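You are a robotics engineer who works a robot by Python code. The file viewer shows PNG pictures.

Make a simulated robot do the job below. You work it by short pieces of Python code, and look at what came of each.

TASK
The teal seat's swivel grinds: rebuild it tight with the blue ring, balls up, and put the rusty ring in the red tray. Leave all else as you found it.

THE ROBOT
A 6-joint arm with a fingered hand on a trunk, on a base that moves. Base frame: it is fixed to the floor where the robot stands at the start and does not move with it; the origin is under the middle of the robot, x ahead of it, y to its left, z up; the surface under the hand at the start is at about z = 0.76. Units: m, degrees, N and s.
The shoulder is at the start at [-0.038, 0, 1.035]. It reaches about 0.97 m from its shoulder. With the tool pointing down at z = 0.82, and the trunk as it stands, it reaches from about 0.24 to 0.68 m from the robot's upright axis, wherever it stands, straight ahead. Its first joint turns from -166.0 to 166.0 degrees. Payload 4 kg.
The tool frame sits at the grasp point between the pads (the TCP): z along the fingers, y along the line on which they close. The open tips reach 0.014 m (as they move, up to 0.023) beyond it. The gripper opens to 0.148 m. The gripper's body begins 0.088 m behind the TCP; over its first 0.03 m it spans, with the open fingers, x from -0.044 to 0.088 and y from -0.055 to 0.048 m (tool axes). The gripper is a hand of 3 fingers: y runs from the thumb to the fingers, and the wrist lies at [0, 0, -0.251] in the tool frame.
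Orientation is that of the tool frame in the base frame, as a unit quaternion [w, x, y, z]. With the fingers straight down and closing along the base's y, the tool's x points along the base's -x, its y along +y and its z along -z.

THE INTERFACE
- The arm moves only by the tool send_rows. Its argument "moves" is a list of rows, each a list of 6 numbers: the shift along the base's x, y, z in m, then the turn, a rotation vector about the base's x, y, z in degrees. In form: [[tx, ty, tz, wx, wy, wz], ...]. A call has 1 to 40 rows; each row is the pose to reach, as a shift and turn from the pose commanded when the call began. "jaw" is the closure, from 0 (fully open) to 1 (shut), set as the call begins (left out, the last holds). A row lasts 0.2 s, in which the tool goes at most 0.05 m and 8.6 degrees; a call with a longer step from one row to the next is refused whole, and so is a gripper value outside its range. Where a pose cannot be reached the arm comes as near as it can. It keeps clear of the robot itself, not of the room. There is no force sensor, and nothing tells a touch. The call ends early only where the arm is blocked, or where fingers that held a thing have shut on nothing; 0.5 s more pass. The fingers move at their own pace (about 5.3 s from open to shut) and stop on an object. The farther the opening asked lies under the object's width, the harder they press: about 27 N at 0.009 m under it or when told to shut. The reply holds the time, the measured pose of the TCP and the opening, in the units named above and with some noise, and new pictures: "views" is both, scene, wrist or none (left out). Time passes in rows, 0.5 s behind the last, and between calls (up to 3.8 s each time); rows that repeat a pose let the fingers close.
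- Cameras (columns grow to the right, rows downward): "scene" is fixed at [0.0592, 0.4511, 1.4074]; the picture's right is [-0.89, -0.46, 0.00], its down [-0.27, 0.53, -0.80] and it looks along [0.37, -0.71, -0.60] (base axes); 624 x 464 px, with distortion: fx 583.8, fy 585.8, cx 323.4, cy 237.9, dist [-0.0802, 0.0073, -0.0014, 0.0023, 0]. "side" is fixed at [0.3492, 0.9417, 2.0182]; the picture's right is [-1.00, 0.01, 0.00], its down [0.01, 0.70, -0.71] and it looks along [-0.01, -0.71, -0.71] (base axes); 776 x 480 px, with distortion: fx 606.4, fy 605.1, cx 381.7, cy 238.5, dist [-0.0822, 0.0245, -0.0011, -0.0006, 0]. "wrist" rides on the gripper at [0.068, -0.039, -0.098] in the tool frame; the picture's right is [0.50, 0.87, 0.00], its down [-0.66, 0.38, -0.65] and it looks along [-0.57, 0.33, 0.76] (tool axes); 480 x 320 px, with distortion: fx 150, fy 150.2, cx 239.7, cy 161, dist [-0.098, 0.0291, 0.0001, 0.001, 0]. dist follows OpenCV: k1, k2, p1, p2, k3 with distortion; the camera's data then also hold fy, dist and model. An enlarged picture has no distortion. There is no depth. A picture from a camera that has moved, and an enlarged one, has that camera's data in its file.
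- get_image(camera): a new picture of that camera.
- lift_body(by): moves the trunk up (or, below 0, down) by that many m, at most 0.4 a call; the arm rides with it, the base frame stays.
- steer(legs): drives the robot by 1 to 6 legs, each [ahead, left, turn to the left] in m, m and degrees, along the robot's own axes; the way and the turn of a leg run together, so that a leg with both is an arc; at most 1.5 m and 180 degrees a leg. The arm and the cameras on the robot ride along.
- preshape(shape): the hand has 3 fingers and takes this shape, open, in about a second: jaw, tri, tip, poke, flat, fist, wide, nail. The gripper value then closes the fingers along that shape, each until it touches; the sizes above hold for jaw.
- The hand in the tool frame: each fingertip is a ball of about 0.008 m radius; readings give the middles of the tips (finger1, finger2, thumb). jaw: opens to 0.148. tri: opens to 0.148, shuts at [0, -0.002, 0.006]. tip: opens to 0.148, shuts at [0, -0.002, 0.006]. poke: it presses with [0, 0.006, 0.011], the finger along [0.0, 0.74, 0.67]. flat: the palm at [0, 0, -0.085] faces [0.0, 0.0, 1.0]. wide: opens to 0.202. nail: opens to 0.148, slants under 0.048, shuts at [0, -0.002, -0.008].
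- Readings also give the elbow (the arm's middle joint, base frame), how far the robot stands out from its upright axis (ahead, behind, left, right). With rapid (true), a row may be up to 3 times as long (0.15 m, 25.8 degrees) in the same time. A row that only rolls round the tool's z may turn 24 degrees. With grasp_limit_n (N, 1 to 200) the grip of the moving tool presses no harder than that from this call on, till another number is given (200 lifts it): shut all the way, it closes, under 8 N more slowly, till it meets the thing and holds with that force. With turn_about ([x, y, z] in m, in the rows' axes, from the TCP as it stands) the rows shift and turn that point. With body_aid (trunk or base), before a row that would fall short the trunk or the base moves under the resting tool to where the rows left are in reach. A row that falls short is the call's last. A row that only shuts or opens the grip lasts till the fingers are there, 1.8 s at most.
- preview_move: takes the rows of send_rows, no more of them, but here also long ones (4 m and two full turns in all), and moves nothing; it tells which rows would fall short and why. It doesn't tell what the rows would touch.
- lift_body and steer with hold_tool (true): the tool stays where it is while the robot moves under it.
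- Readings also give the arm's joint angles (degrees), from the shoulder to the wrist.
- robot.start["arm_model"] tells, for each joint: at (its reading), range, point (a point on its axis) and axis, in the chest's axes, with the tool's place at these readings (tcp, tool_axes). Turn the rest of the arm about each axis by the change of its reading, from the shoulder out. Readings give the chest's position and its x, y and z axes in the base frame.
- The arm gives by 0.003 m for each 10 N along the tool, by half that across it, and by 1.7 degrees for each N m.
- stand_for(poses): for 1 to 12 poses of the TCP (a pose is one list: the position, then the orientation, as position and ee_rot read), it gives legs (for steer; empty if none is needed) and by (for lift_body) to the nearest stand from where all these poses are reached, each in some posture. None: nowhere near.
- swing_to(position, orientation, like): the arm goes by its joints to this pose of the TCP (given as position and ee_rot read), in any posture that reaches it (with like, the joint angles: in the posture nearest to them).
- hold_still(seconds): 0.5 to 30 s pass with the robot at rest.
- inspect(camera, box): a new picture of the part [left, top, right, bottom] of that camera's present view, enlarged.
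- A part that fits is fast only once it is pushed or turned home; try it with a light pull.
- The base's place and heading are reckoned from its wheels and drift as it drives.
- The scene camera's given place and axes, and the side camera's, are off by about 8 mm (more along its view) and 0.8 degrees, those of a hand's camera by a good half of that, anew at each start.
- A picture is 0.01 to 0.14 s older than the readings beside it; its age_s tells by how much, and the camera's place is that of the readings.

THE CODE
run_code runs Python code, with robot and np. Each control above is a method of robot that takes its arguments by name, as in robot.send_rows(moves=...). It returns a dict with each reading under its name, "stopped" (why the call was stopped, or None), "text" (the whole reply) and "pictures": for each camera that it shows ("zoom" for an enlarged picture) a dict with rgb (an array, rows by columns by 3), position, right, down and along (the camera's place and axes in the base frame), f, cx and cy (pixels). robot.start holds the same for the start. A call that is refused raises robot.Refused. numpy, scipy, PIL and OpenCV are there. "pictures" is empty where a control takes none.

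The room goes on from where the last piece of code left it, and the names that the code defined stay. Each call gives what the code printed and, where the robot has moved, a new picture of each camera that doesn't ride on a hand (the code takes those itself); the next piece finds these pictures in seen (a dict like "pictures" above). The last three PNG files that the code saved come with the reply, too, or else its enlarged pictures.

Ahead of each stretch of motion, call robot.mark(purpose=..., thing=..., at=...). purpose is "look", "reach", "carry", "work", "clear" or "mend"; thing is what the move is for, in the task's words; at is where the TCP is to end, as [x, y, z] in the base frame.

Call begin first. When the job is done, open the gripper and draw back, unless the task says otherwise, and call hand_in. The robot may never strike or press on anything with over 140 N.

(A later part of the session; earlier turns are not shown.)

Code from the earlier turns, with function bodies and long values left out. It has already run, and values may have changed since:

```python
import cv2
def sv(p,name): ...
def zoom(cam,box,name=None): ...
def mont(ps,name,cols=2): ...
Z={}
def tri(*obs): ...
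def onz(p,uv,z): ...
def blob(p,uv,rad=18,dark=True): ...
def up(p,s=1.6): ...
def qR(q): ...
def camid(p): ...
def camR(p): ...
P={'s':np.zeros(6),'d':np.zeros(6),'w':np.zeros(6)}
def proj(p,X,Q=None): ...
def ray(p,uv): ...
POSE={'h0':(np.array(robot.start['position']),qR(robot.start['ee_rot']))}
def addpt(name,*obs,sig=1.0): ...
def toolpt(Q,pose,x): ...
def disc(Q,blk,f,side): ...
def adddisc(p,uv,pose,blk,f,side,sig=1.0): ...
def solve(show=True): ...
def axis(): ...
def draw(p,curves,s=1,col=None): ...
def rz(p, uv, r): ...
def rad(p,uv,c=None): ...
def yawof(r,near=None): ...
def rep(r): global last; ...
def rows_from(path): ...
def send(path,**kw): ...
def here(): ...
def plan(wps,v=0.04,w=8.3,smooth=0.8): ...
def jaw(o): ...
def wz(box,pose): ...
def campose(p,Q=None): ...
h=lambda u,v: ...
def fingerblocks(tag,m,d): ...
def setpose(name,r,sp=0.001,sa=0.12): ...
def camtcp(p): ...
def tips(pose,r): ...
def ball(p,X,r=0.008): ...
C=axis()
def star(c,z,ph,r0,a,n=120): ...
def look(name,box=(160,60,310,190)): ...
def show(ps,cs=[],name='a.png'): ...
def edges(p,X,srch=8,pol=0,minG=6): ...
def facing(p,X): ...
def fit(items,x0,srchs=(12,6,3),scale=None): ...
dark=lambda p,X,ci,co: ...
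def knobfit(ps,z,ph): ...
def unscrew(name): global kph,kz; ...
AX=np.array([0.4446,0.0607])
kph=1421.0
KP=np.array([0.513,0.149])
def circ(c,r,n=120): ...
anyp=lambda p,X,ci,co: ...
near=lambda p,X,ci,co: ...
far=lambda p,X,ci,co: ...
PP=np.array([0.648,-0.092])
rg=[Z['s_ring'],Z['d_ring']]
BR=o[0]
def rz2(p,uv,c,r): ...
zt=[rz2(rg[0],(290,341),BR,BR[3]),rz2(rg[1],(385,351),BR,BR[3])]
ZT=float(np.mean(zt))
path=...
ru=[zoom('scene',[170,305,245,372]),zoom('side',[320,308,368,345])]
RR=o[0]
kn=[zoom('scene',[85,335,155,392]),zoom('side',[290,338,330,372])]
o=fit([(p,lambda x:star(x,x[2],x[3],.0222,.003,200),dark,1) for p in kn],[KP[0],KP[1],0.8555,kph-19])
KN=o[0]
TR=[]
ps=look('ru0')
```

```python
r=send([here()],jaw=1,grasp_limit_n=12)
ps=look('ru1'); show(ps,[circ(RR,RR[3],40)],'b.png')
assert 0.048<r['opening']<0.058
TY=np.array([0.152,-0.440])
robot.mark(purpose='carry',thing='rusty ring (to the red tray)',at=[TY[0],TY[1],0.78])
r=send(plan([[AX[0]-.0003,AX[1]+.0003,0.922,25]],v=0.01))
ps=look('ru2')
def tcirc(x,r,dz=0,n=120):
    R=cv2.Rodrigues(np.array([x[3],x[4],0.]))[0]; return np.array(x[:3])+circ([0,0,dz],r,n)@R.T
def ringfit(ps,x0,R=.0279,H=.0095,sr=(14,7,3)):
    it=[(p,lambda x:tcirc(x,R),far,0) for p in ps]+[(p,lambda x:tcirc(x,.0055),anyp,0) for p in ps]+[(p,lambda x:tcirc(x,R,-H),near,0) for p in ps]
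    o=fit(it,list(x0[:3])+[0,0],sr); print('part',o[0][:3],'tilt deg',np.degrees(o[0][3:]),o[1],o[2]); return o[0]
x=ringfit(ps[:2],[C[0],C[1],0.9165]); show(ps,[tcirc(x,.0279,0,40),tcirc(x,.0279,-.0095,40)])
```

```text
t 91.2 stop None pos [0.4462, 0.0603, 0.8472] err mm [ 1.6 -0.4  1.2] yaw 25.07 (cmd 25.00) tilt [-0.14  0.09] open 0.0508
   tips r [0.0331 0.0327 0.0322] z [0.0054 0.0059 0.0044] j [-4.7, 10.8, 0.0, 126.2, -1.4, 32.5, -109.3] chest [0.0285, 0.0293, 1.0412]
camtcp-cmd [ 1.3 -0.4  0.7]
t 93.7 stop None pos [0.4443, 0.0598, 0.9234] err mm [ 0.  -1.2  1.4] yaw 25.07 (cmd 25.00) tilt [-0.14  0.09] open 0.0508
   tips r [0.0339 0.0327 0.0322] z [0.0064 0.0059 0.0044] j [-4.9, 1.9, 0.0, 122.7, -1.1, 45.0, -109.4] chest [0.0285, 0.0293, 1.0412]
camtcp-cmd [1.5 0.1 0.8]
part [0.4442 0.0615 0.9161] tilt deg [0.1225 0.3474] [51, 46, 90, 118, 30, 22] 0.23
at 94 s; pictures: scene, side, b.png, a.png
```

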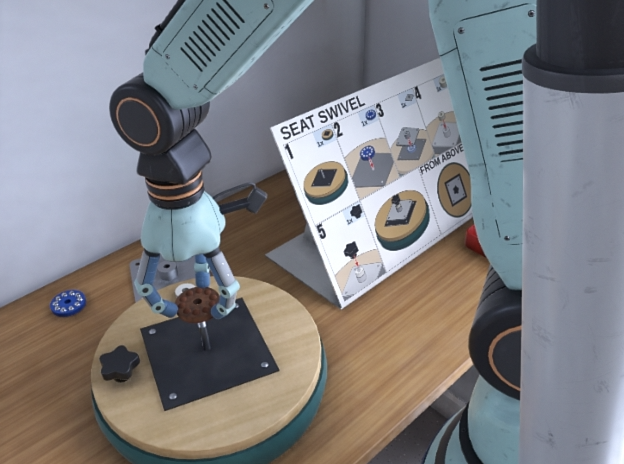

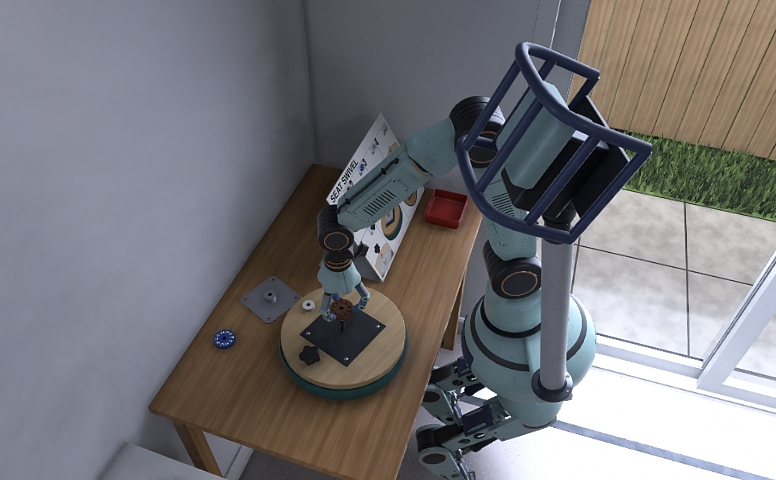

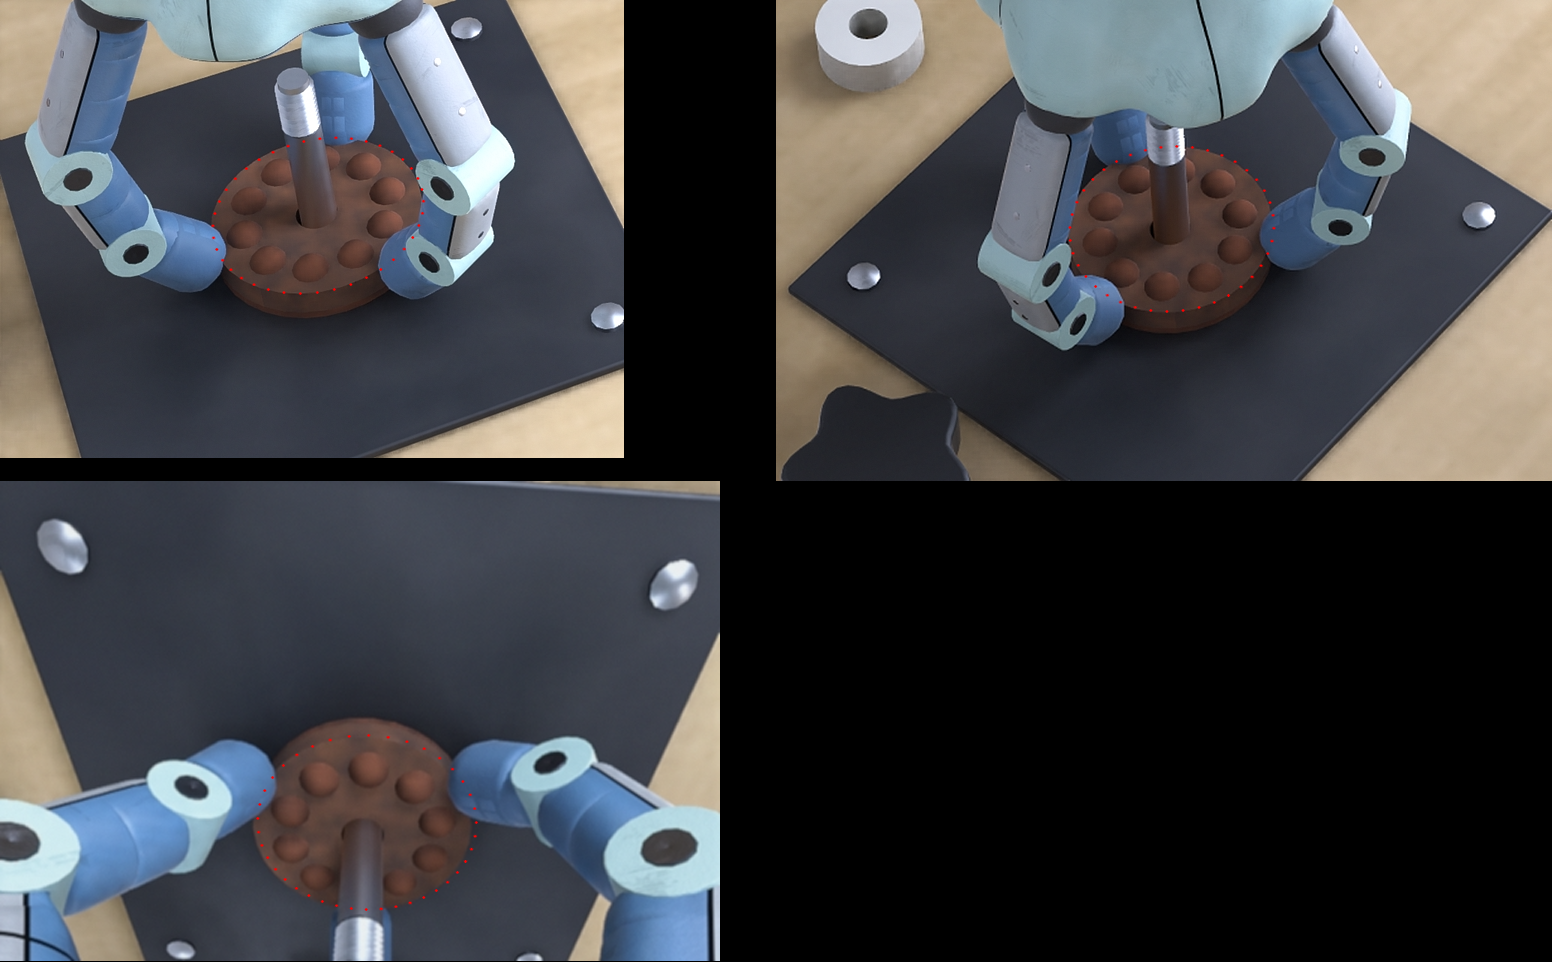

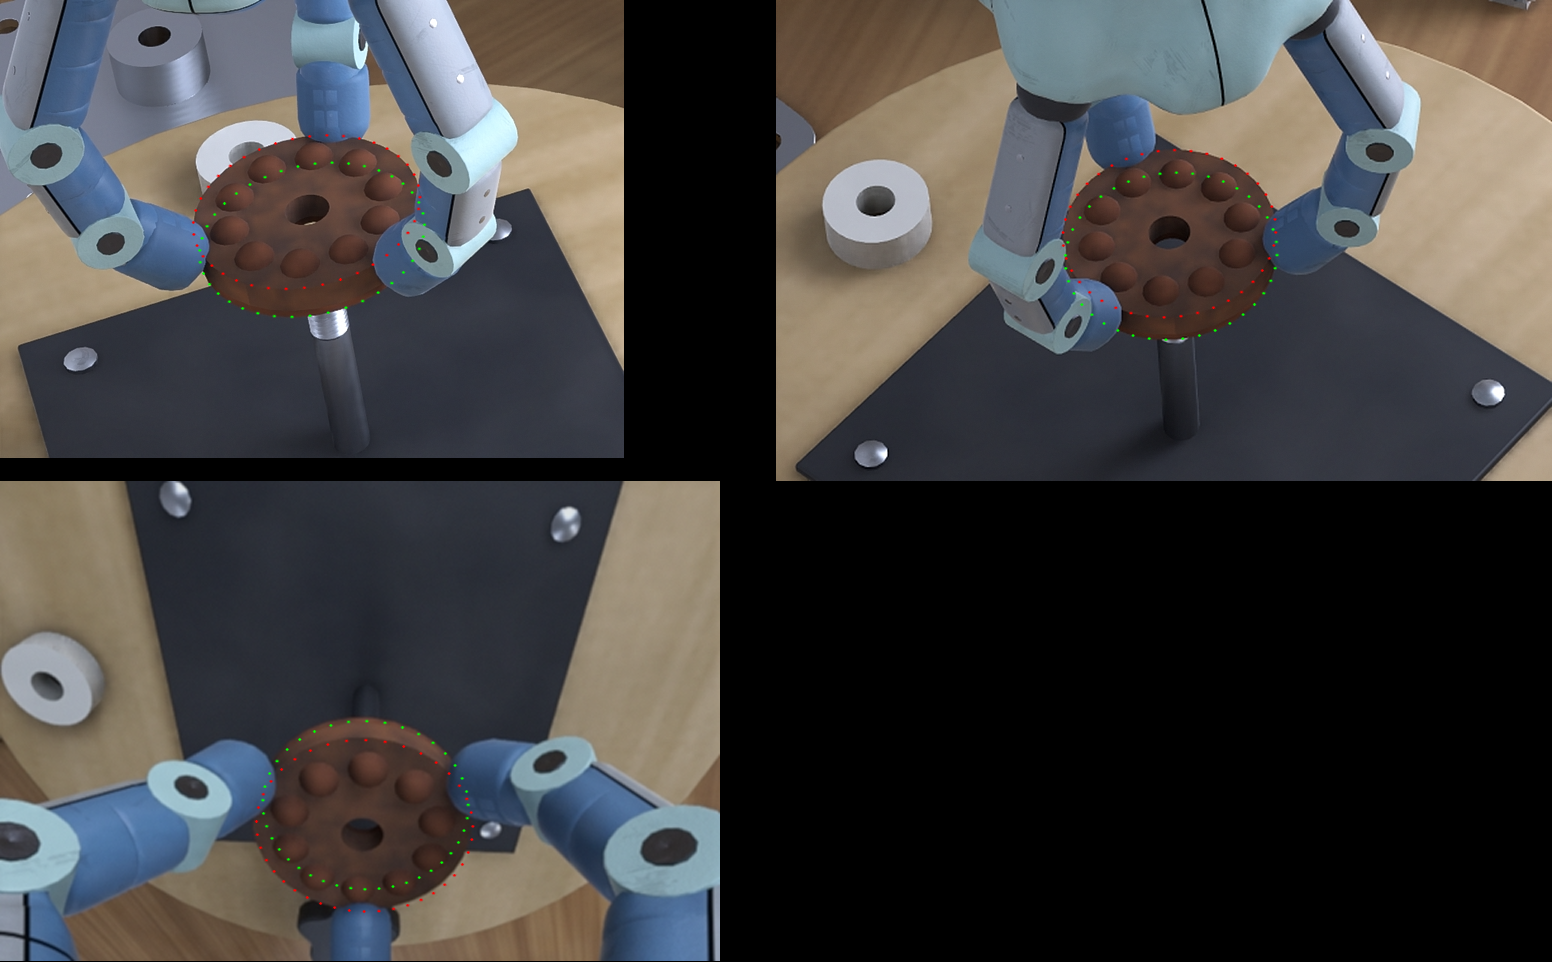

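```python
def rrect(c,z,ang,a,b,r,n=22):
    out=[]
    cs=[(a-r,b-r),(-a+r,b-r),(-a+r,-b+r),(a-r,-b+r)]
    for k in range(4):
        t=np.radians(np.linspace(90*k,90*k+90,6)); arc=np.array(cs[k])+r*np.stack([np.cos(t),np.sin(t)],1)
        nx=np.array(cs[(k+1)%4])+r*np.array([np.cos(t[-1]),np.sin(t[-1])])
        out+=[arc,np.linspace(arc[-1],nx,n+2)[1:-1]]
    o=np.concatenate(out); t=np.radians(ang); o=o@np.array([[np.cos(t),np.sin(t)],[-np.sin(t),np.cos(t)]])
    return np.c_[o+np.array(c[:2]),np.full(len(o),z)]
tp=[Z['s_tray'],Z['d_tray']]
red=lambda c:(c[:,0]>1.9*c[:,1])
o=fit([(p,lambda x:rrect(x,x[2],x[3],x[4],x[5],.012),lambda p,X,ci,co:(facing(p,X)<0)&red(ci)&~red(co),0) for p in tp]+
      [(p,lambda x:rrect(x,0.7605,x[3],x[4],x[5],.012),lambda p,X,ci,co:(facing(p,X)>0.1)&red(ci),0) for p in tp],[0.154,-0.439,0.793,-18.5,.054,.064],(16,8,4))
print(o);T=o[0]
mont([draw(p,[rrect(T,T[2],T[3],T[4],T[5],.012),rrect(T,T[2],T[3],T[4]-.003,T[5]-.003,.009),rrect(T,.7605,T[3],T[4],T[5],.012)]) for p in tp],'a.png')
s,d=ps[:2]; c=x[:3]
for a,b in [((110,243),(297,328)),((426,250),None),((46,155),(270,270))]:
    if b: X,e=tri((s,blob(s,a)[0]),(d,blob(d,b,14)[0])); print(X-np.array(last['position']),np.hypot(*(X-c)[:2]),e)
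```

```text
(array([  0.155 ,  -0.4397,   0.7935, -18.6646,   0.0531,   0.0636]), [48, 30, 18, 12], 0.29)
[0.0215 0.0456 0.0094] 0.04889905294971405 [np.float64(6.658075438589916e-05), np.float64(6.65807543858564e-05)]
[0.0261 0.0535 0.042 ] 0.05800693418429483 [np.float64(3.876277741084785e-05), np.float64(3.876277741077248e-05)]
at 94 s; pictures: a.png
```

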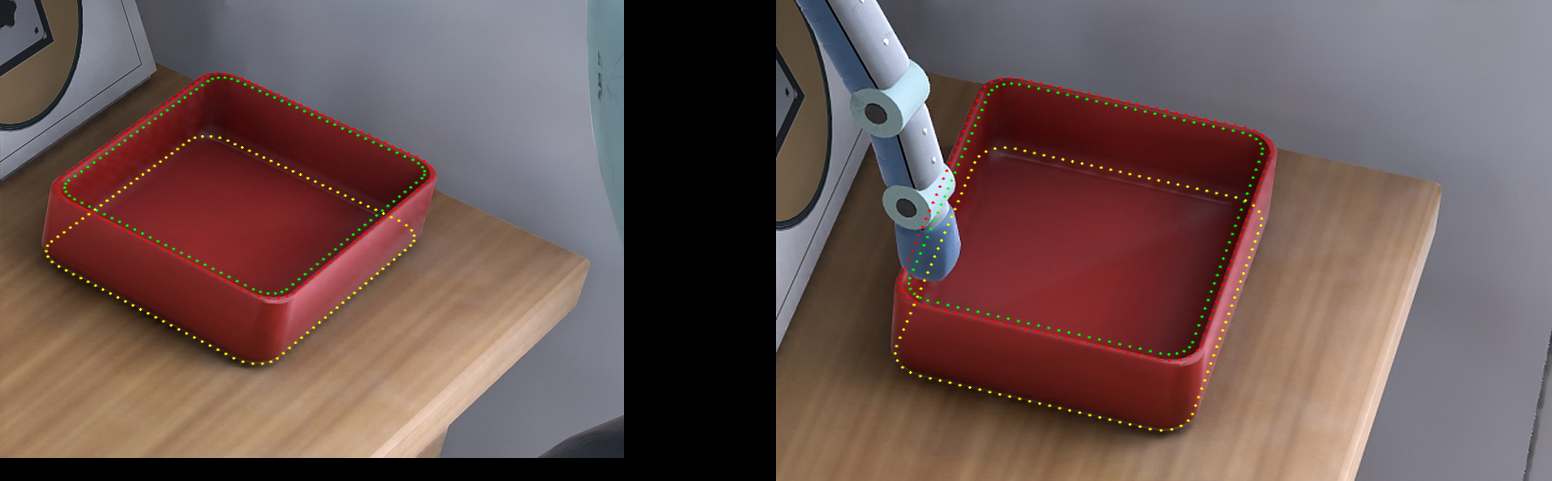

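```python
u=np.array([np.cos(np.radians(T[3])),np.sin(np.radians(T[3]))]); TY=T[:2]-0.011*u
robot.mark(purpose='carry',thing='rusty ring (to the red tray)',at=[TY[0],TY[1],0.78])
path=plan([[0.295,-0.185,0.915,-12],[TY[0]+.012,TY[1]+.025,0.875,-45],[TY[0],TY[1],0.825,-48.7]],v=[0.045,0.045,0.03])
t=robot.preview_move(moves=rows_from(path))['text'];print(t)
assert t.startswith('every')
r=send(path)
ps=look('tr0',(130,30,350,200))
cs=[rrect(T,T[2],T[3],T[4],T[5],.012),rrect(T,T[2],T[3],T[4]-.003,T[5]-.003,.009)]
mont([draw(ps[2],cs,2),draw(ps[1],cs)],'a.png')
```

```text
every row is in reach
fingertips at the last pose, as now bent (base frame): [[0.138, -0.404, 0.82], [0.175, -0.448, 0.82], [0.12, -0.458, 0.821]]
t 97.3 stop None pos [0.144, -0.4378, 0.826] err mm [-0.5 -1.6  1. ] yaw -48.67 (cmd -48.70) tilt [0.04 0.36] open 0.0511
   tips r [0.034  0.0327 0.0322] z [0.0066 0.0045 0.0044] j [80.8, 31.3, 0.0, 109.6, 17.0, 39.0, -135.4] chest [0.0285, 0.0292, 1.0412]
camtcp-cmd [ 0.4 -0.   0. ]
at 97 s; pictures: scene, side, a.png
```

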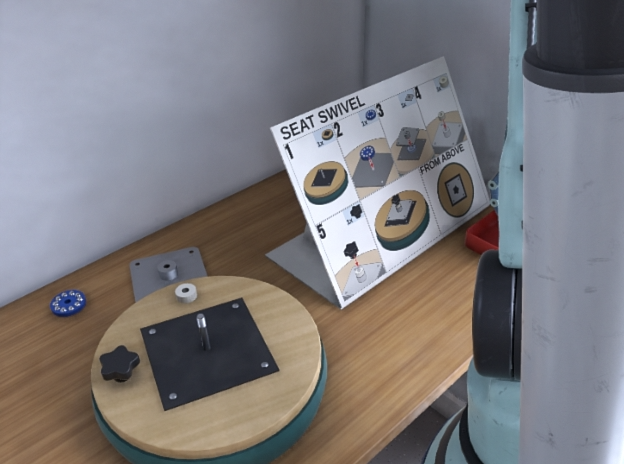

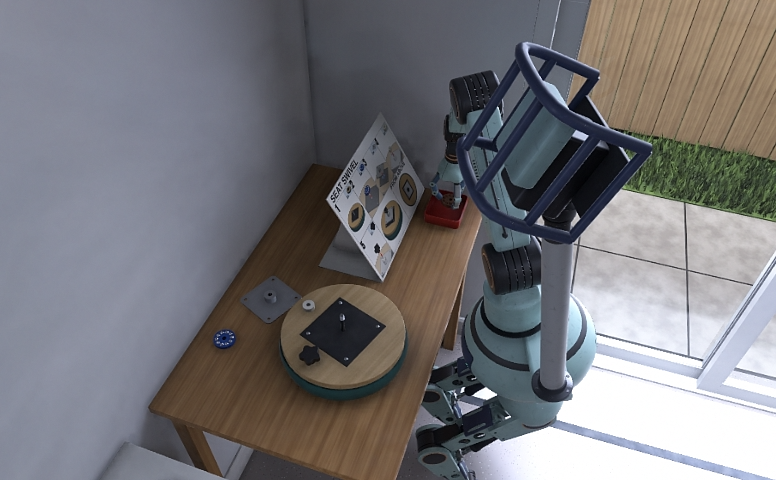

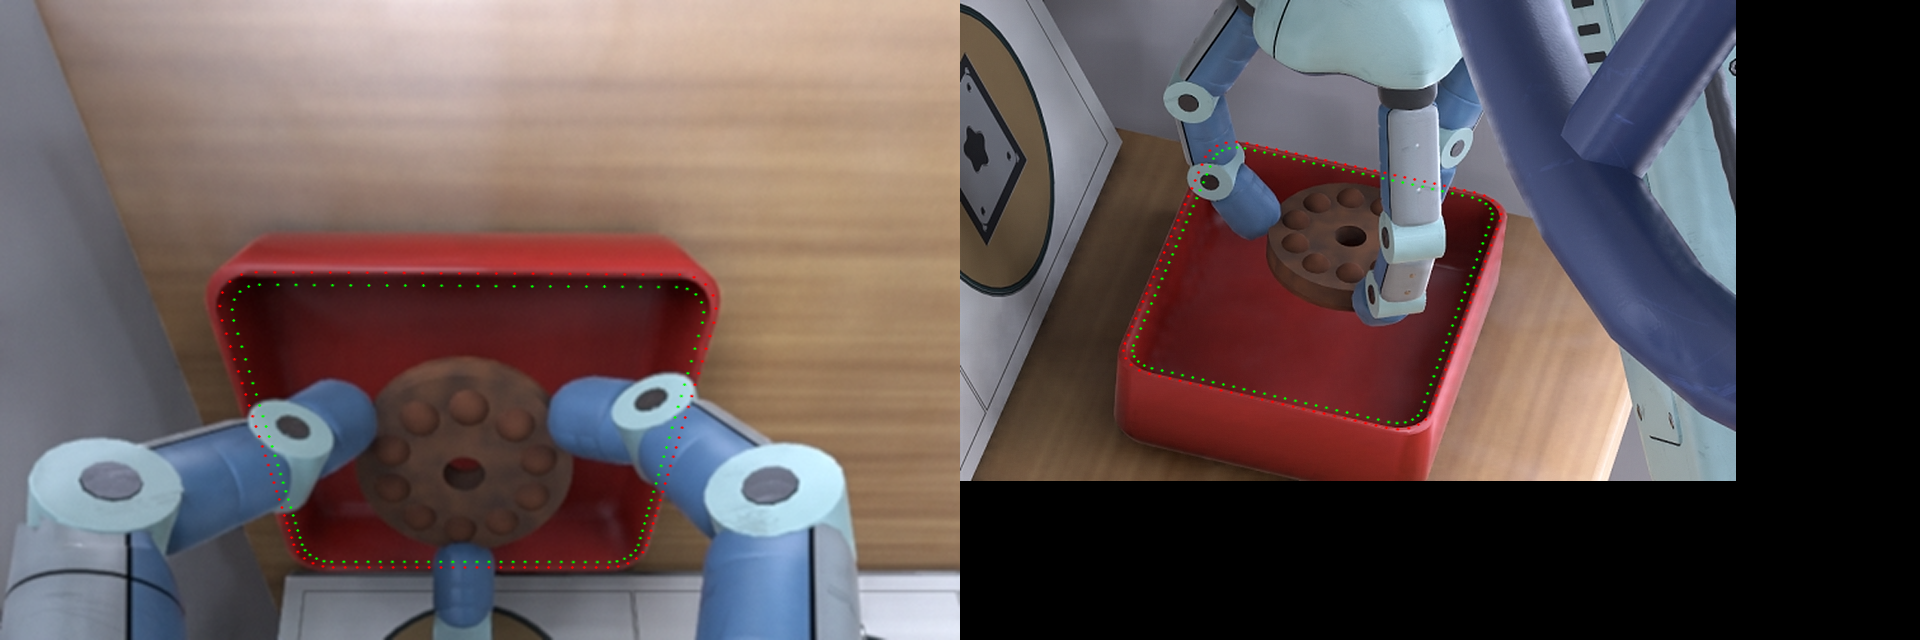

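```python
pl=[zoom('scene',[125,238,215,305]),zoom('side',[236,272,310,326])]
stp=[zoom('scene',[175,305,235,355]),zoom('side',[324,308,362,336])]
r=send(plan([[TY[0]-.001,TY[1],0.79,-48.7],[TY[0]-.001,TY[1],0.7795,-48.7]],v=[0.02,0.007]))
ps=look('tr1',(110,20,370,200))
mont([draw(ps[2],cs,1.5),draw(ps[1],cs)],'b.png')
robot.mark(purpose='clear',thing='rusty ring',at=[TY[0],TY[1],0.84])
r=send([here()],jaw=jaw(0.061))
r=send(plan([[TY[0]-.001,TY[1],0.835,-48.7]],v=0.02))
ps=look('tr2',(110,20,370,200))
mont([draw(ps[2],cs,1.5),draw(ps[1],cs)],'a.png')
mont(pl+stp,'c.png')
```

```text
t 98.6 stop None pos [0.1435, -0.4371, 0.7809] err mm [-0.  -0.9  1.4] yaw -48.67 (cmd -48.70) tilt [-0.01  0.26] open 0.0511
   tips r [0.0338 0.0335 0.0322] z [0.0062 0.0048 0.0044] j [80.0, 36.4, 0.0, 110.0, 19.4, 33.5, -137.6] chest [0.0285, 0.0292, 1.0412]
camtcp-cmd [-0.4 -0.5  1.2]
t 99.7 stop None pos [0.1436, -0.4371, 0.7809] err mm [ 0.1 -0.9  1.4] yaw -48.67 (cmd -48.70) tilt [-0.01  0.26] open 0.0595
   tips r [0.0383 0.0387 0.0385] z [0.0058 0.0062 0.0062] j [80.0, 36.4, 0.0, 110.0, 19.4, 33.5, -137.6] chest [0.0285, 0.0293, 1.0412]
t 101.1 stop None pos [0.1424, -0.4355, 0.836] err mm [-1.1  0.7  1. ] yaw -48.67 (cmd -48.70) tilt [0.19 0.42] open 0.0601
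   tips r [0.0383 0.0387 0.0385] z [0.0058 0.0062 0.0062] j [81.2, 30.0, 0.0, 109.6, 16.5, 40.2, -135.1] chest [0.0285, 0.0292, 1.0412]
camtcp-cmd [ 0.2 -0.1  1.5]
at 101 s; pictures: scene, side, b.png, a.png, c.png
```

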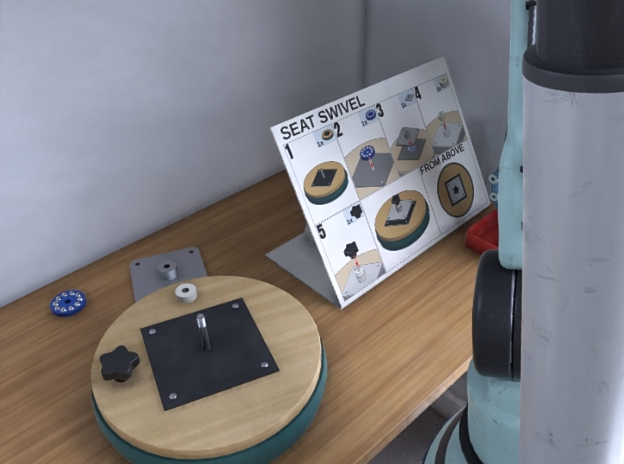

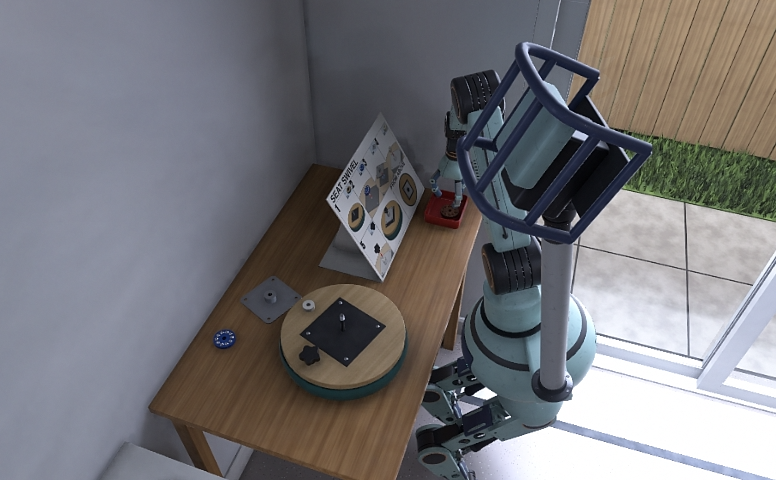

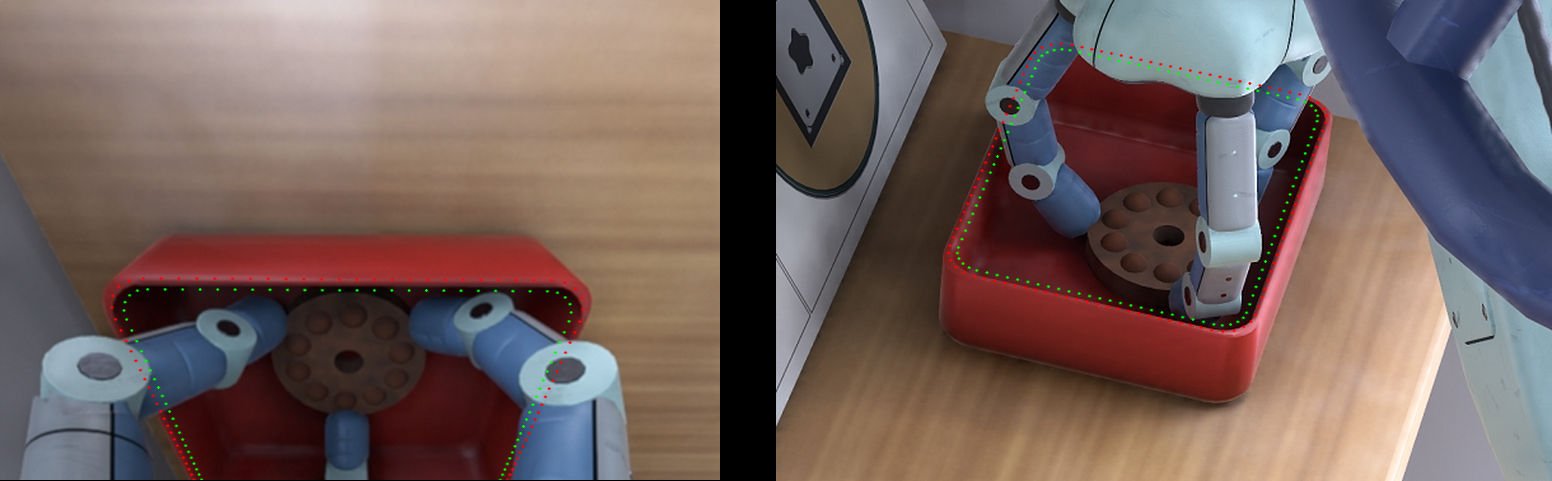

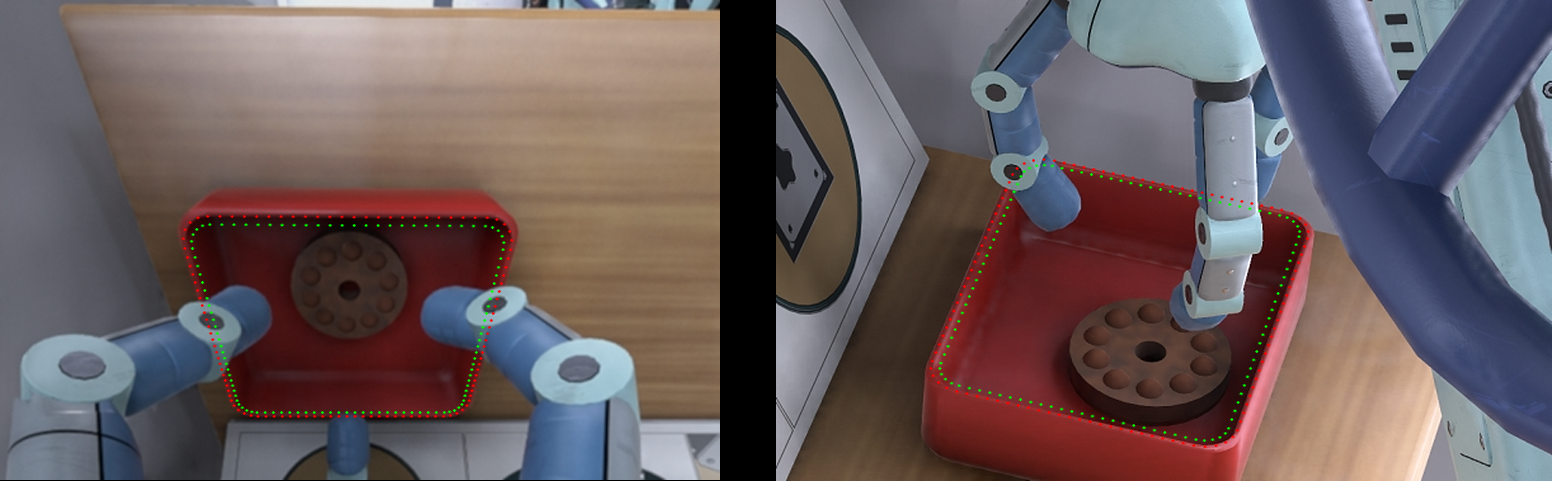

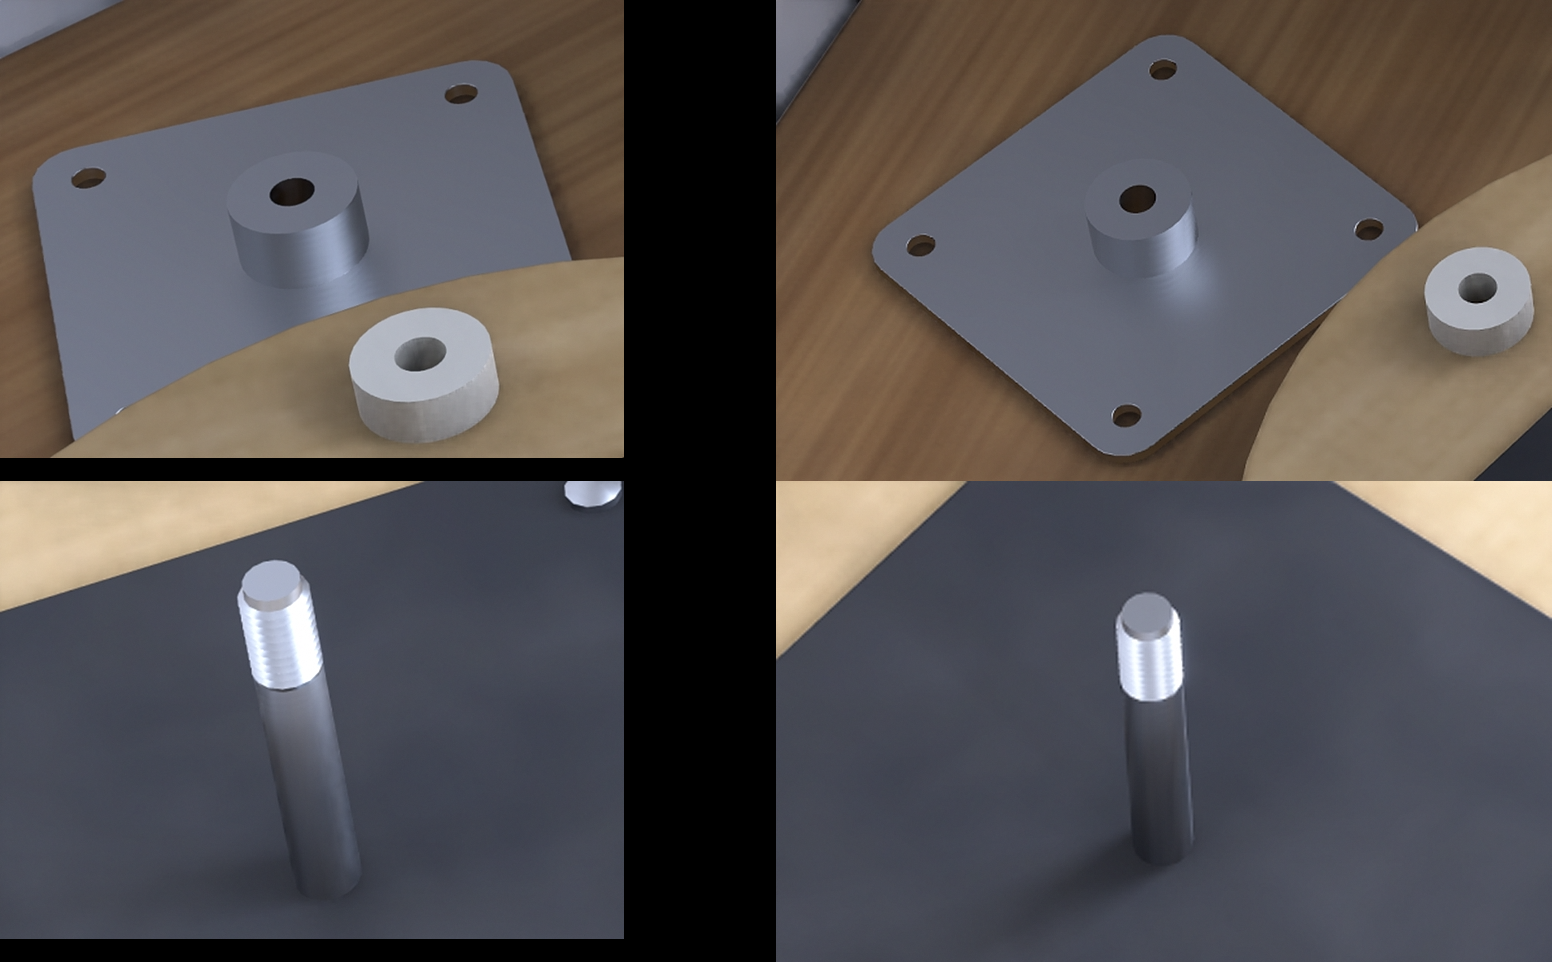

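```python
o=fit([(p,lambda x:circ(x,x[3],60),anyp,0) for p in stp],[C[0],C[1],0.890,0.004],(4,3,2));print('stud',o,tri((stp[0],(271,99)),(stp[1],(371,132))));ST=o[0]
o=fit([(p,lambda x:circ(x,.0055,60),anyp,0) for p in pl],[PP[0],PP[1],0.7826]);print('plate',o);PL=o[0]
hs=np.array([onz(pl[1],uv,PL[2]-.018) for uv in [(144.5,245),(387,69.5),(593,229),(351,415.5)]]);print(hs.mean(0),np.degrees(np.arctan2(*(hs-hs.mean(0))[:,1::-1].T)))
h0=np.array([P['hole'+k] for k in 'ABCD']);print(np.degrees(np.arctan2(*(h0-h0.mean(0))[:,1::-1].T)),np.linalg.norm(h0-h0.mean(0),axis=1))
robot.mark(purpose='reach',thing='blue ring',at=[BR[0],BR[1],0.776])
path=plan([[TY[0]+.025,TY[1]+.045,0.875,-44],[0.295,-0.18,0.92,-17],[0.41,-0.005,0.93,5],[0.60,0.035,0.905,20],[BR[0]-.012,BR[1],0.85,25],[BR[0],BR[1],0.80,25]],v=[0.04,0.047,0.047,0.047,0.04,0.03])
t=robot.preview_move(moves=rows_from(path+[np.array([BR[0],BR[1],0.775,25])]))['text'];print(t)
assert t.startswith('every')
r=send(path,jaw=jaw(0.070))
ps=look('br0')
o=fit([(ps[2],lambda x:circ([x[0],x[1],BR[2]],BR[3]),far,0),(ps[2],lambda x:circ([x[0],x[1],BR[2]],.0055),anyp,0)],BR[:2]);print('ring by wrist',o,o[0]-np.array(last['position'][:2]))
show(ps,[circ(BR,BR[3],40)]+tips('br0',last))
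```

```text
stud (array([0.4446, 0.0611, 0.8909, 0.004 ]), [49, 44], 0.21) (array([0.4445, 0.0612, 0.8909]), [np.float64(6.747496993798614e-05), np.float64(6.747496993778186e-05)])
plate (array([ 0.6485, -0.0906,  0.7823]), [60, 60], 0.23)
[ 0.6483 -0.0905  0.7643] [   2.7876  -87.0942 -177.0764   93.0342]
[   7.2858  -82.803  -172.7443   97.2499] [0.0677 0.0677 0.0677 0.0676]
every row is in reach
fingertips at the last pose, as now bent (base frame): [[0.71, 0.047, 0.77], [0.77, 0.075, 0.77], [0.764, 0.009, 0.77]]
t 106.1 stop None pos [0.7484, 0.0422, 0.8005] err mm [-0.3 -1.8  0.5] yaw 24.82 (cmd 25.00) tilt [-0.45 -0.1 ] open 0.0694
   tips r [0.0432 0.0423 0.0436] z [0.0065 0.0055 0.0064] j [-1.0, 55.9, 0.0, 46.2, -0.3, 67.8, -113.7] chest [0.0285, 0.0293, 1.0412]
camtcp-cmd [-0.2 -0.5 -0.1]
ring by wrist (array([0.7502, 0.0439]), [69, 120], 0.31) [0.0018 0.0017]
at 106 s; pictures: scene, side, a.png
```

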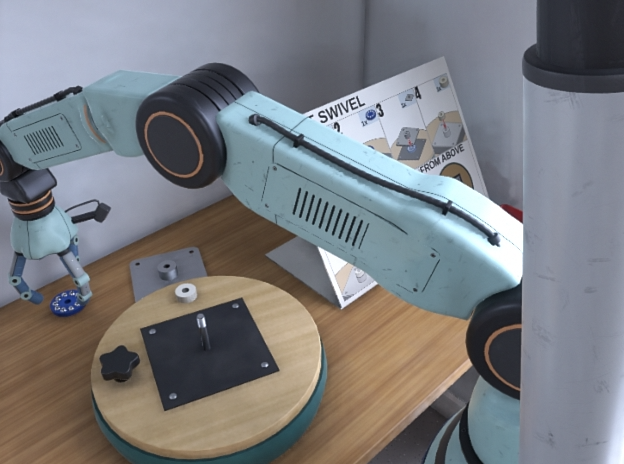

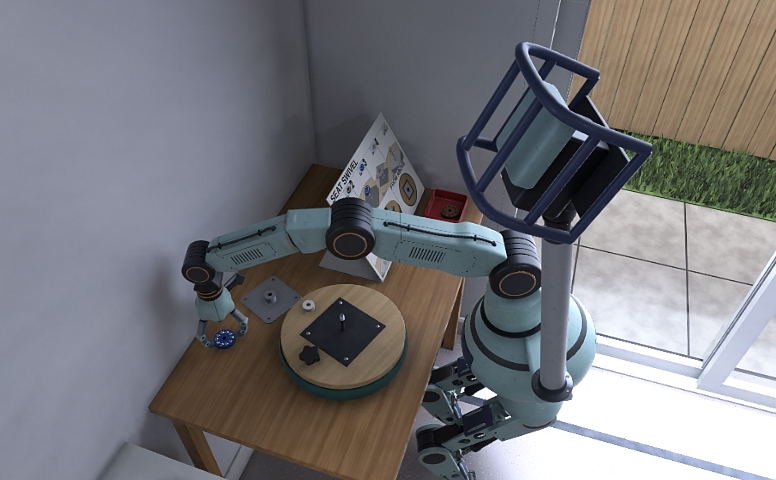

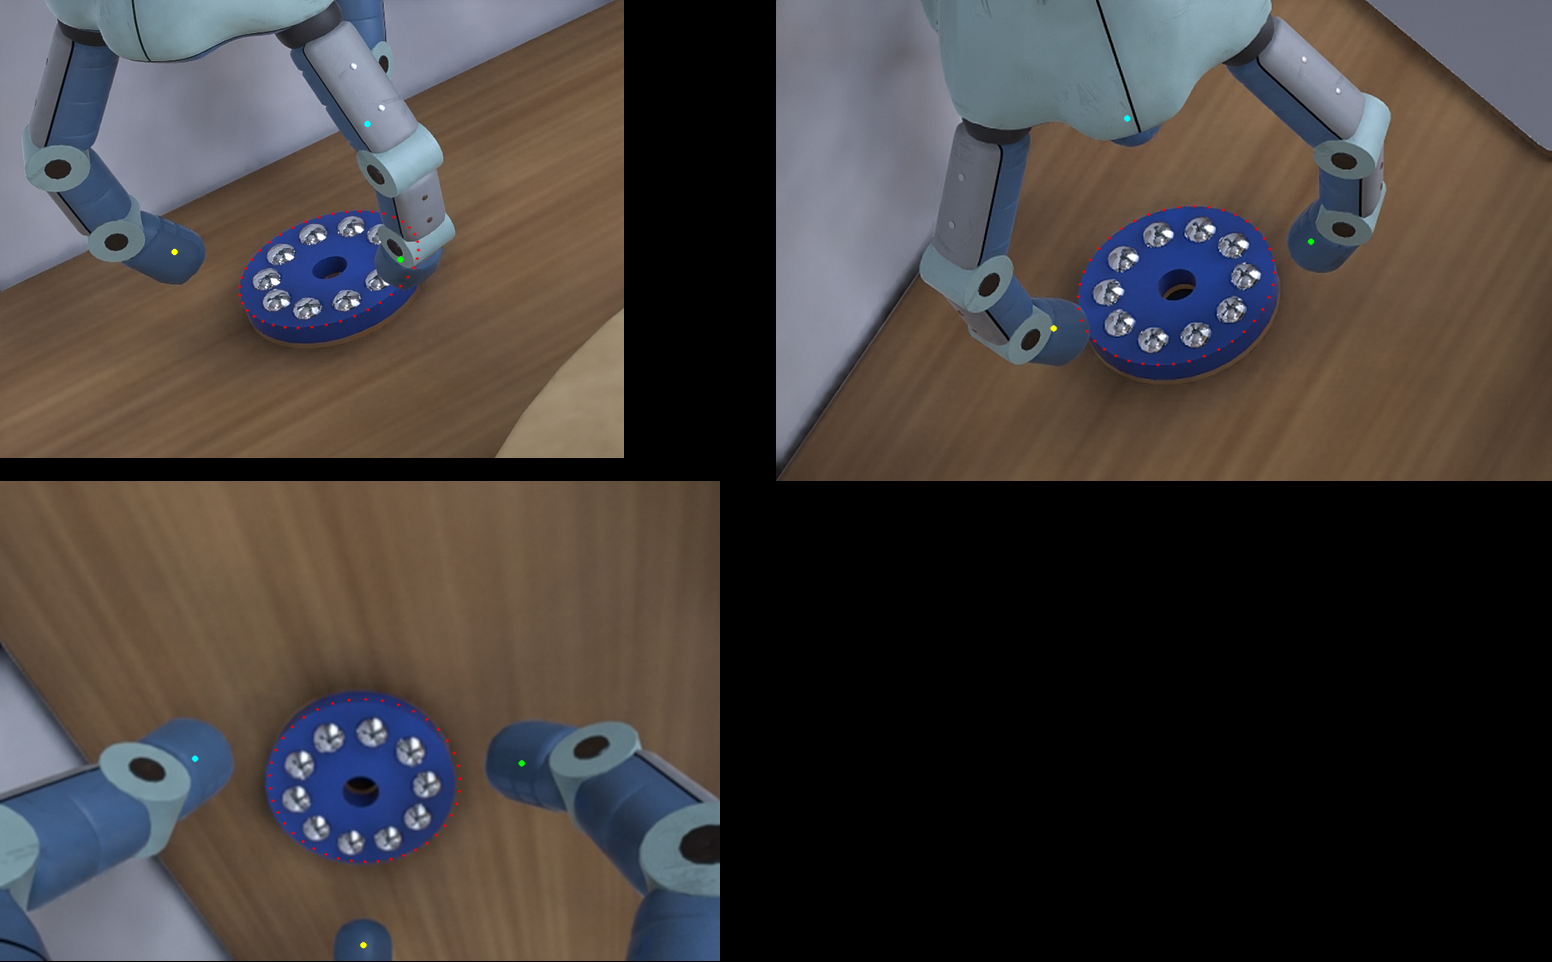

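```python
BX=BR[:2]+[0.001,0.0013]
r=send(plan([[BX[0],BX[1],0.7753,25]],v=0.01))
ps=look('br1')
def intool(name,x0,R=.0279):
    p=Z['w_'+name]
    o=fit([(p,lambda x:circ(x,R),lambda p,X,ci,co:abs(facing(p,X))>-1,0)],x0,(8,4,2)); c,Rt=POSE[name]
    return Rt.T@(o[0]-c),o[1:]
print(intool('ru0',RR[:3]),intool('br1',BR[:3]))
for n,pp,ref in (('ru0',[((104,261),(285,339)),((452,269),(591,226))],RR),):
    for a,b in pp: print(n,tri((Z['s_'+n],blob(Z['s_'+n],a)[0]),(Z['d_'+n],blob(Z['d_'+n],b)[0]))[0]-ref[:3])
show(ps,[circ(BR,BR[3],40)])
```

```text
t 107.5 stop None pos [0.7493, 0.0455, 0.7767] err mm [-0.4  0.2  1.4] yaw 24.82 (cmd 25.00) tilt [-0.34 -0.07] open 0.0694
   tips r [0.0432 0.0423 0.0436] z [0.0065 0.0055 0.0064] j [-1.3, 58.2, 0.0, 45.6, -0.4, 66.0, -113.4] chest [0.0285, 0.0293, 1.0412]
camtcp-cmd [0.6 0.3 0.3]
(array([0.0004, 0.0005, 0.007 ]), ([51], 0.15)) (array([ 0.0001, -0.0013,  0.0065]), ([120], 0.22))
ru0 [0.0262 0.0508 0.0184]
ru0 [-0.0541  0.0128  0.0181]
at 108 s; pictures: scene, side, a.png
```

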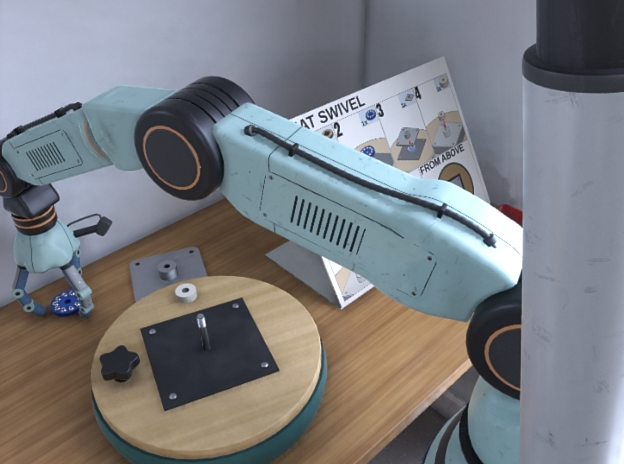

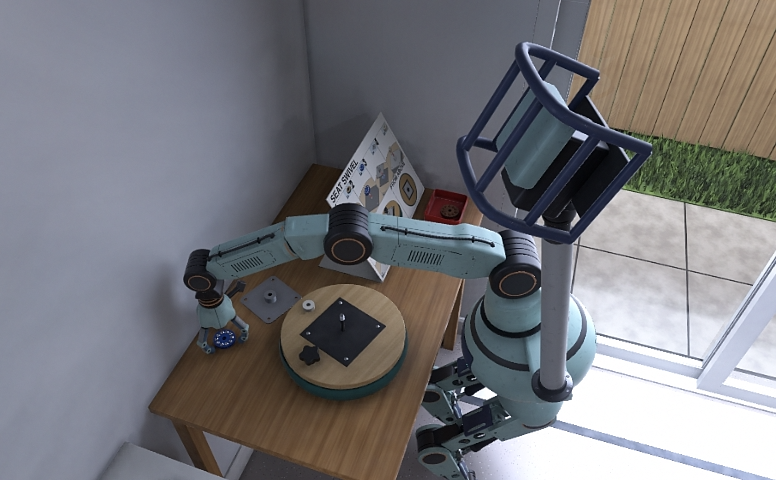

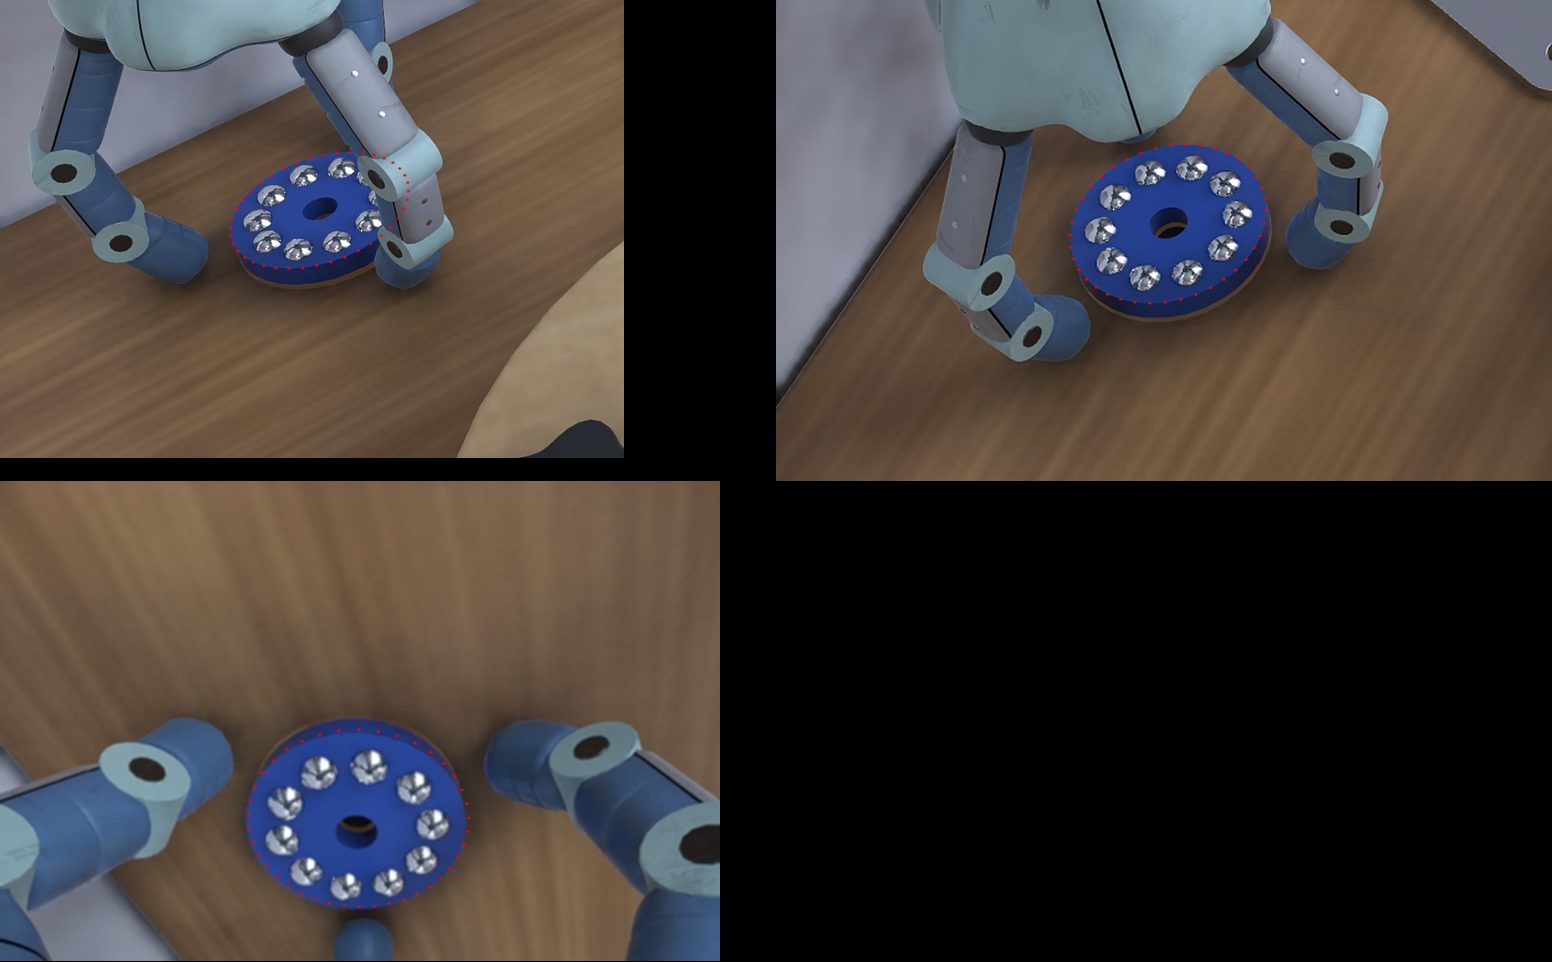

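```python
r=send([here()],jaw=1,grasp_limit_n=12)
assert 0.048<r['opening']<0.058
robot.mark(purpose='carry',thing='blue ring (onto the stud, balls up)',at=[AX[0],AX[1],0.846])
path=plan([[BX[0],BX[1],0.80,25],[BX[0]-.02,BX[1],0.855,25],[0.60,0.052,0.915,25],[AX[0],AX[1],0.93,25],[AX[0],AX[1],0.910,25]],v=[0.012,0.035,0.04,0.04,0.01])
t=robot.preview_move(moves=rows_from(path))['text'];assert t.startswith('every'),t
r=send(path)
ps=look('br2')
x=ringfit(ps[:2],[C[0],C[1],0.9045]); print('off mm',(x[:2]-ST[:2])*1000)
show(ps,[tcirc(x,.0279,0,40),tcirc(x,.0279,-.0095,40),tcirc(x,.0055,0,16)])
```

```text
t 109.1 stop None pos [0.7493, 0.0454, 0.7764] err mm [-0.4  0.1  1.1] yaw 24.82 (cmd 25.00) tilt [-0.34 -0.07] open 0.0504
   tips r [0.0333 0.0329 0.0322] z [0.006  0.0056 0.006 ] j [-1.3, 58.2, 0.0, 45.6, -0.4, 66.0, -113.4] chest [0.0286, 0.0293, 1.0412]
t 112.5 stop None pos [0.4442, 0.0604, 0.9113] err mm [-0.4 -0.3  1.3] yaw 24.82 (cmd 25.00) tilt [-0.34 -0.07] open 0.0504
   tips r [0.0333 0.0324 0.0322] z [0.006  0.0054 0.006 ] j [-4.9, 3.3, 0.0, 123.4, -1.4, 43.2, -108.9] chest [0.0285, 0.0293, 1.0412]
camtcp-cmd [ 0.6  0.2 -0.1]
part [0.444  0.0606 0.9039] tilt deg [0.1939 0.2034] [48, 47, 119, 120, 33, 32] 0.2
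off mm [-0.5387 -0.5004]
at 113 s; pictures: scene, side, a.png
```

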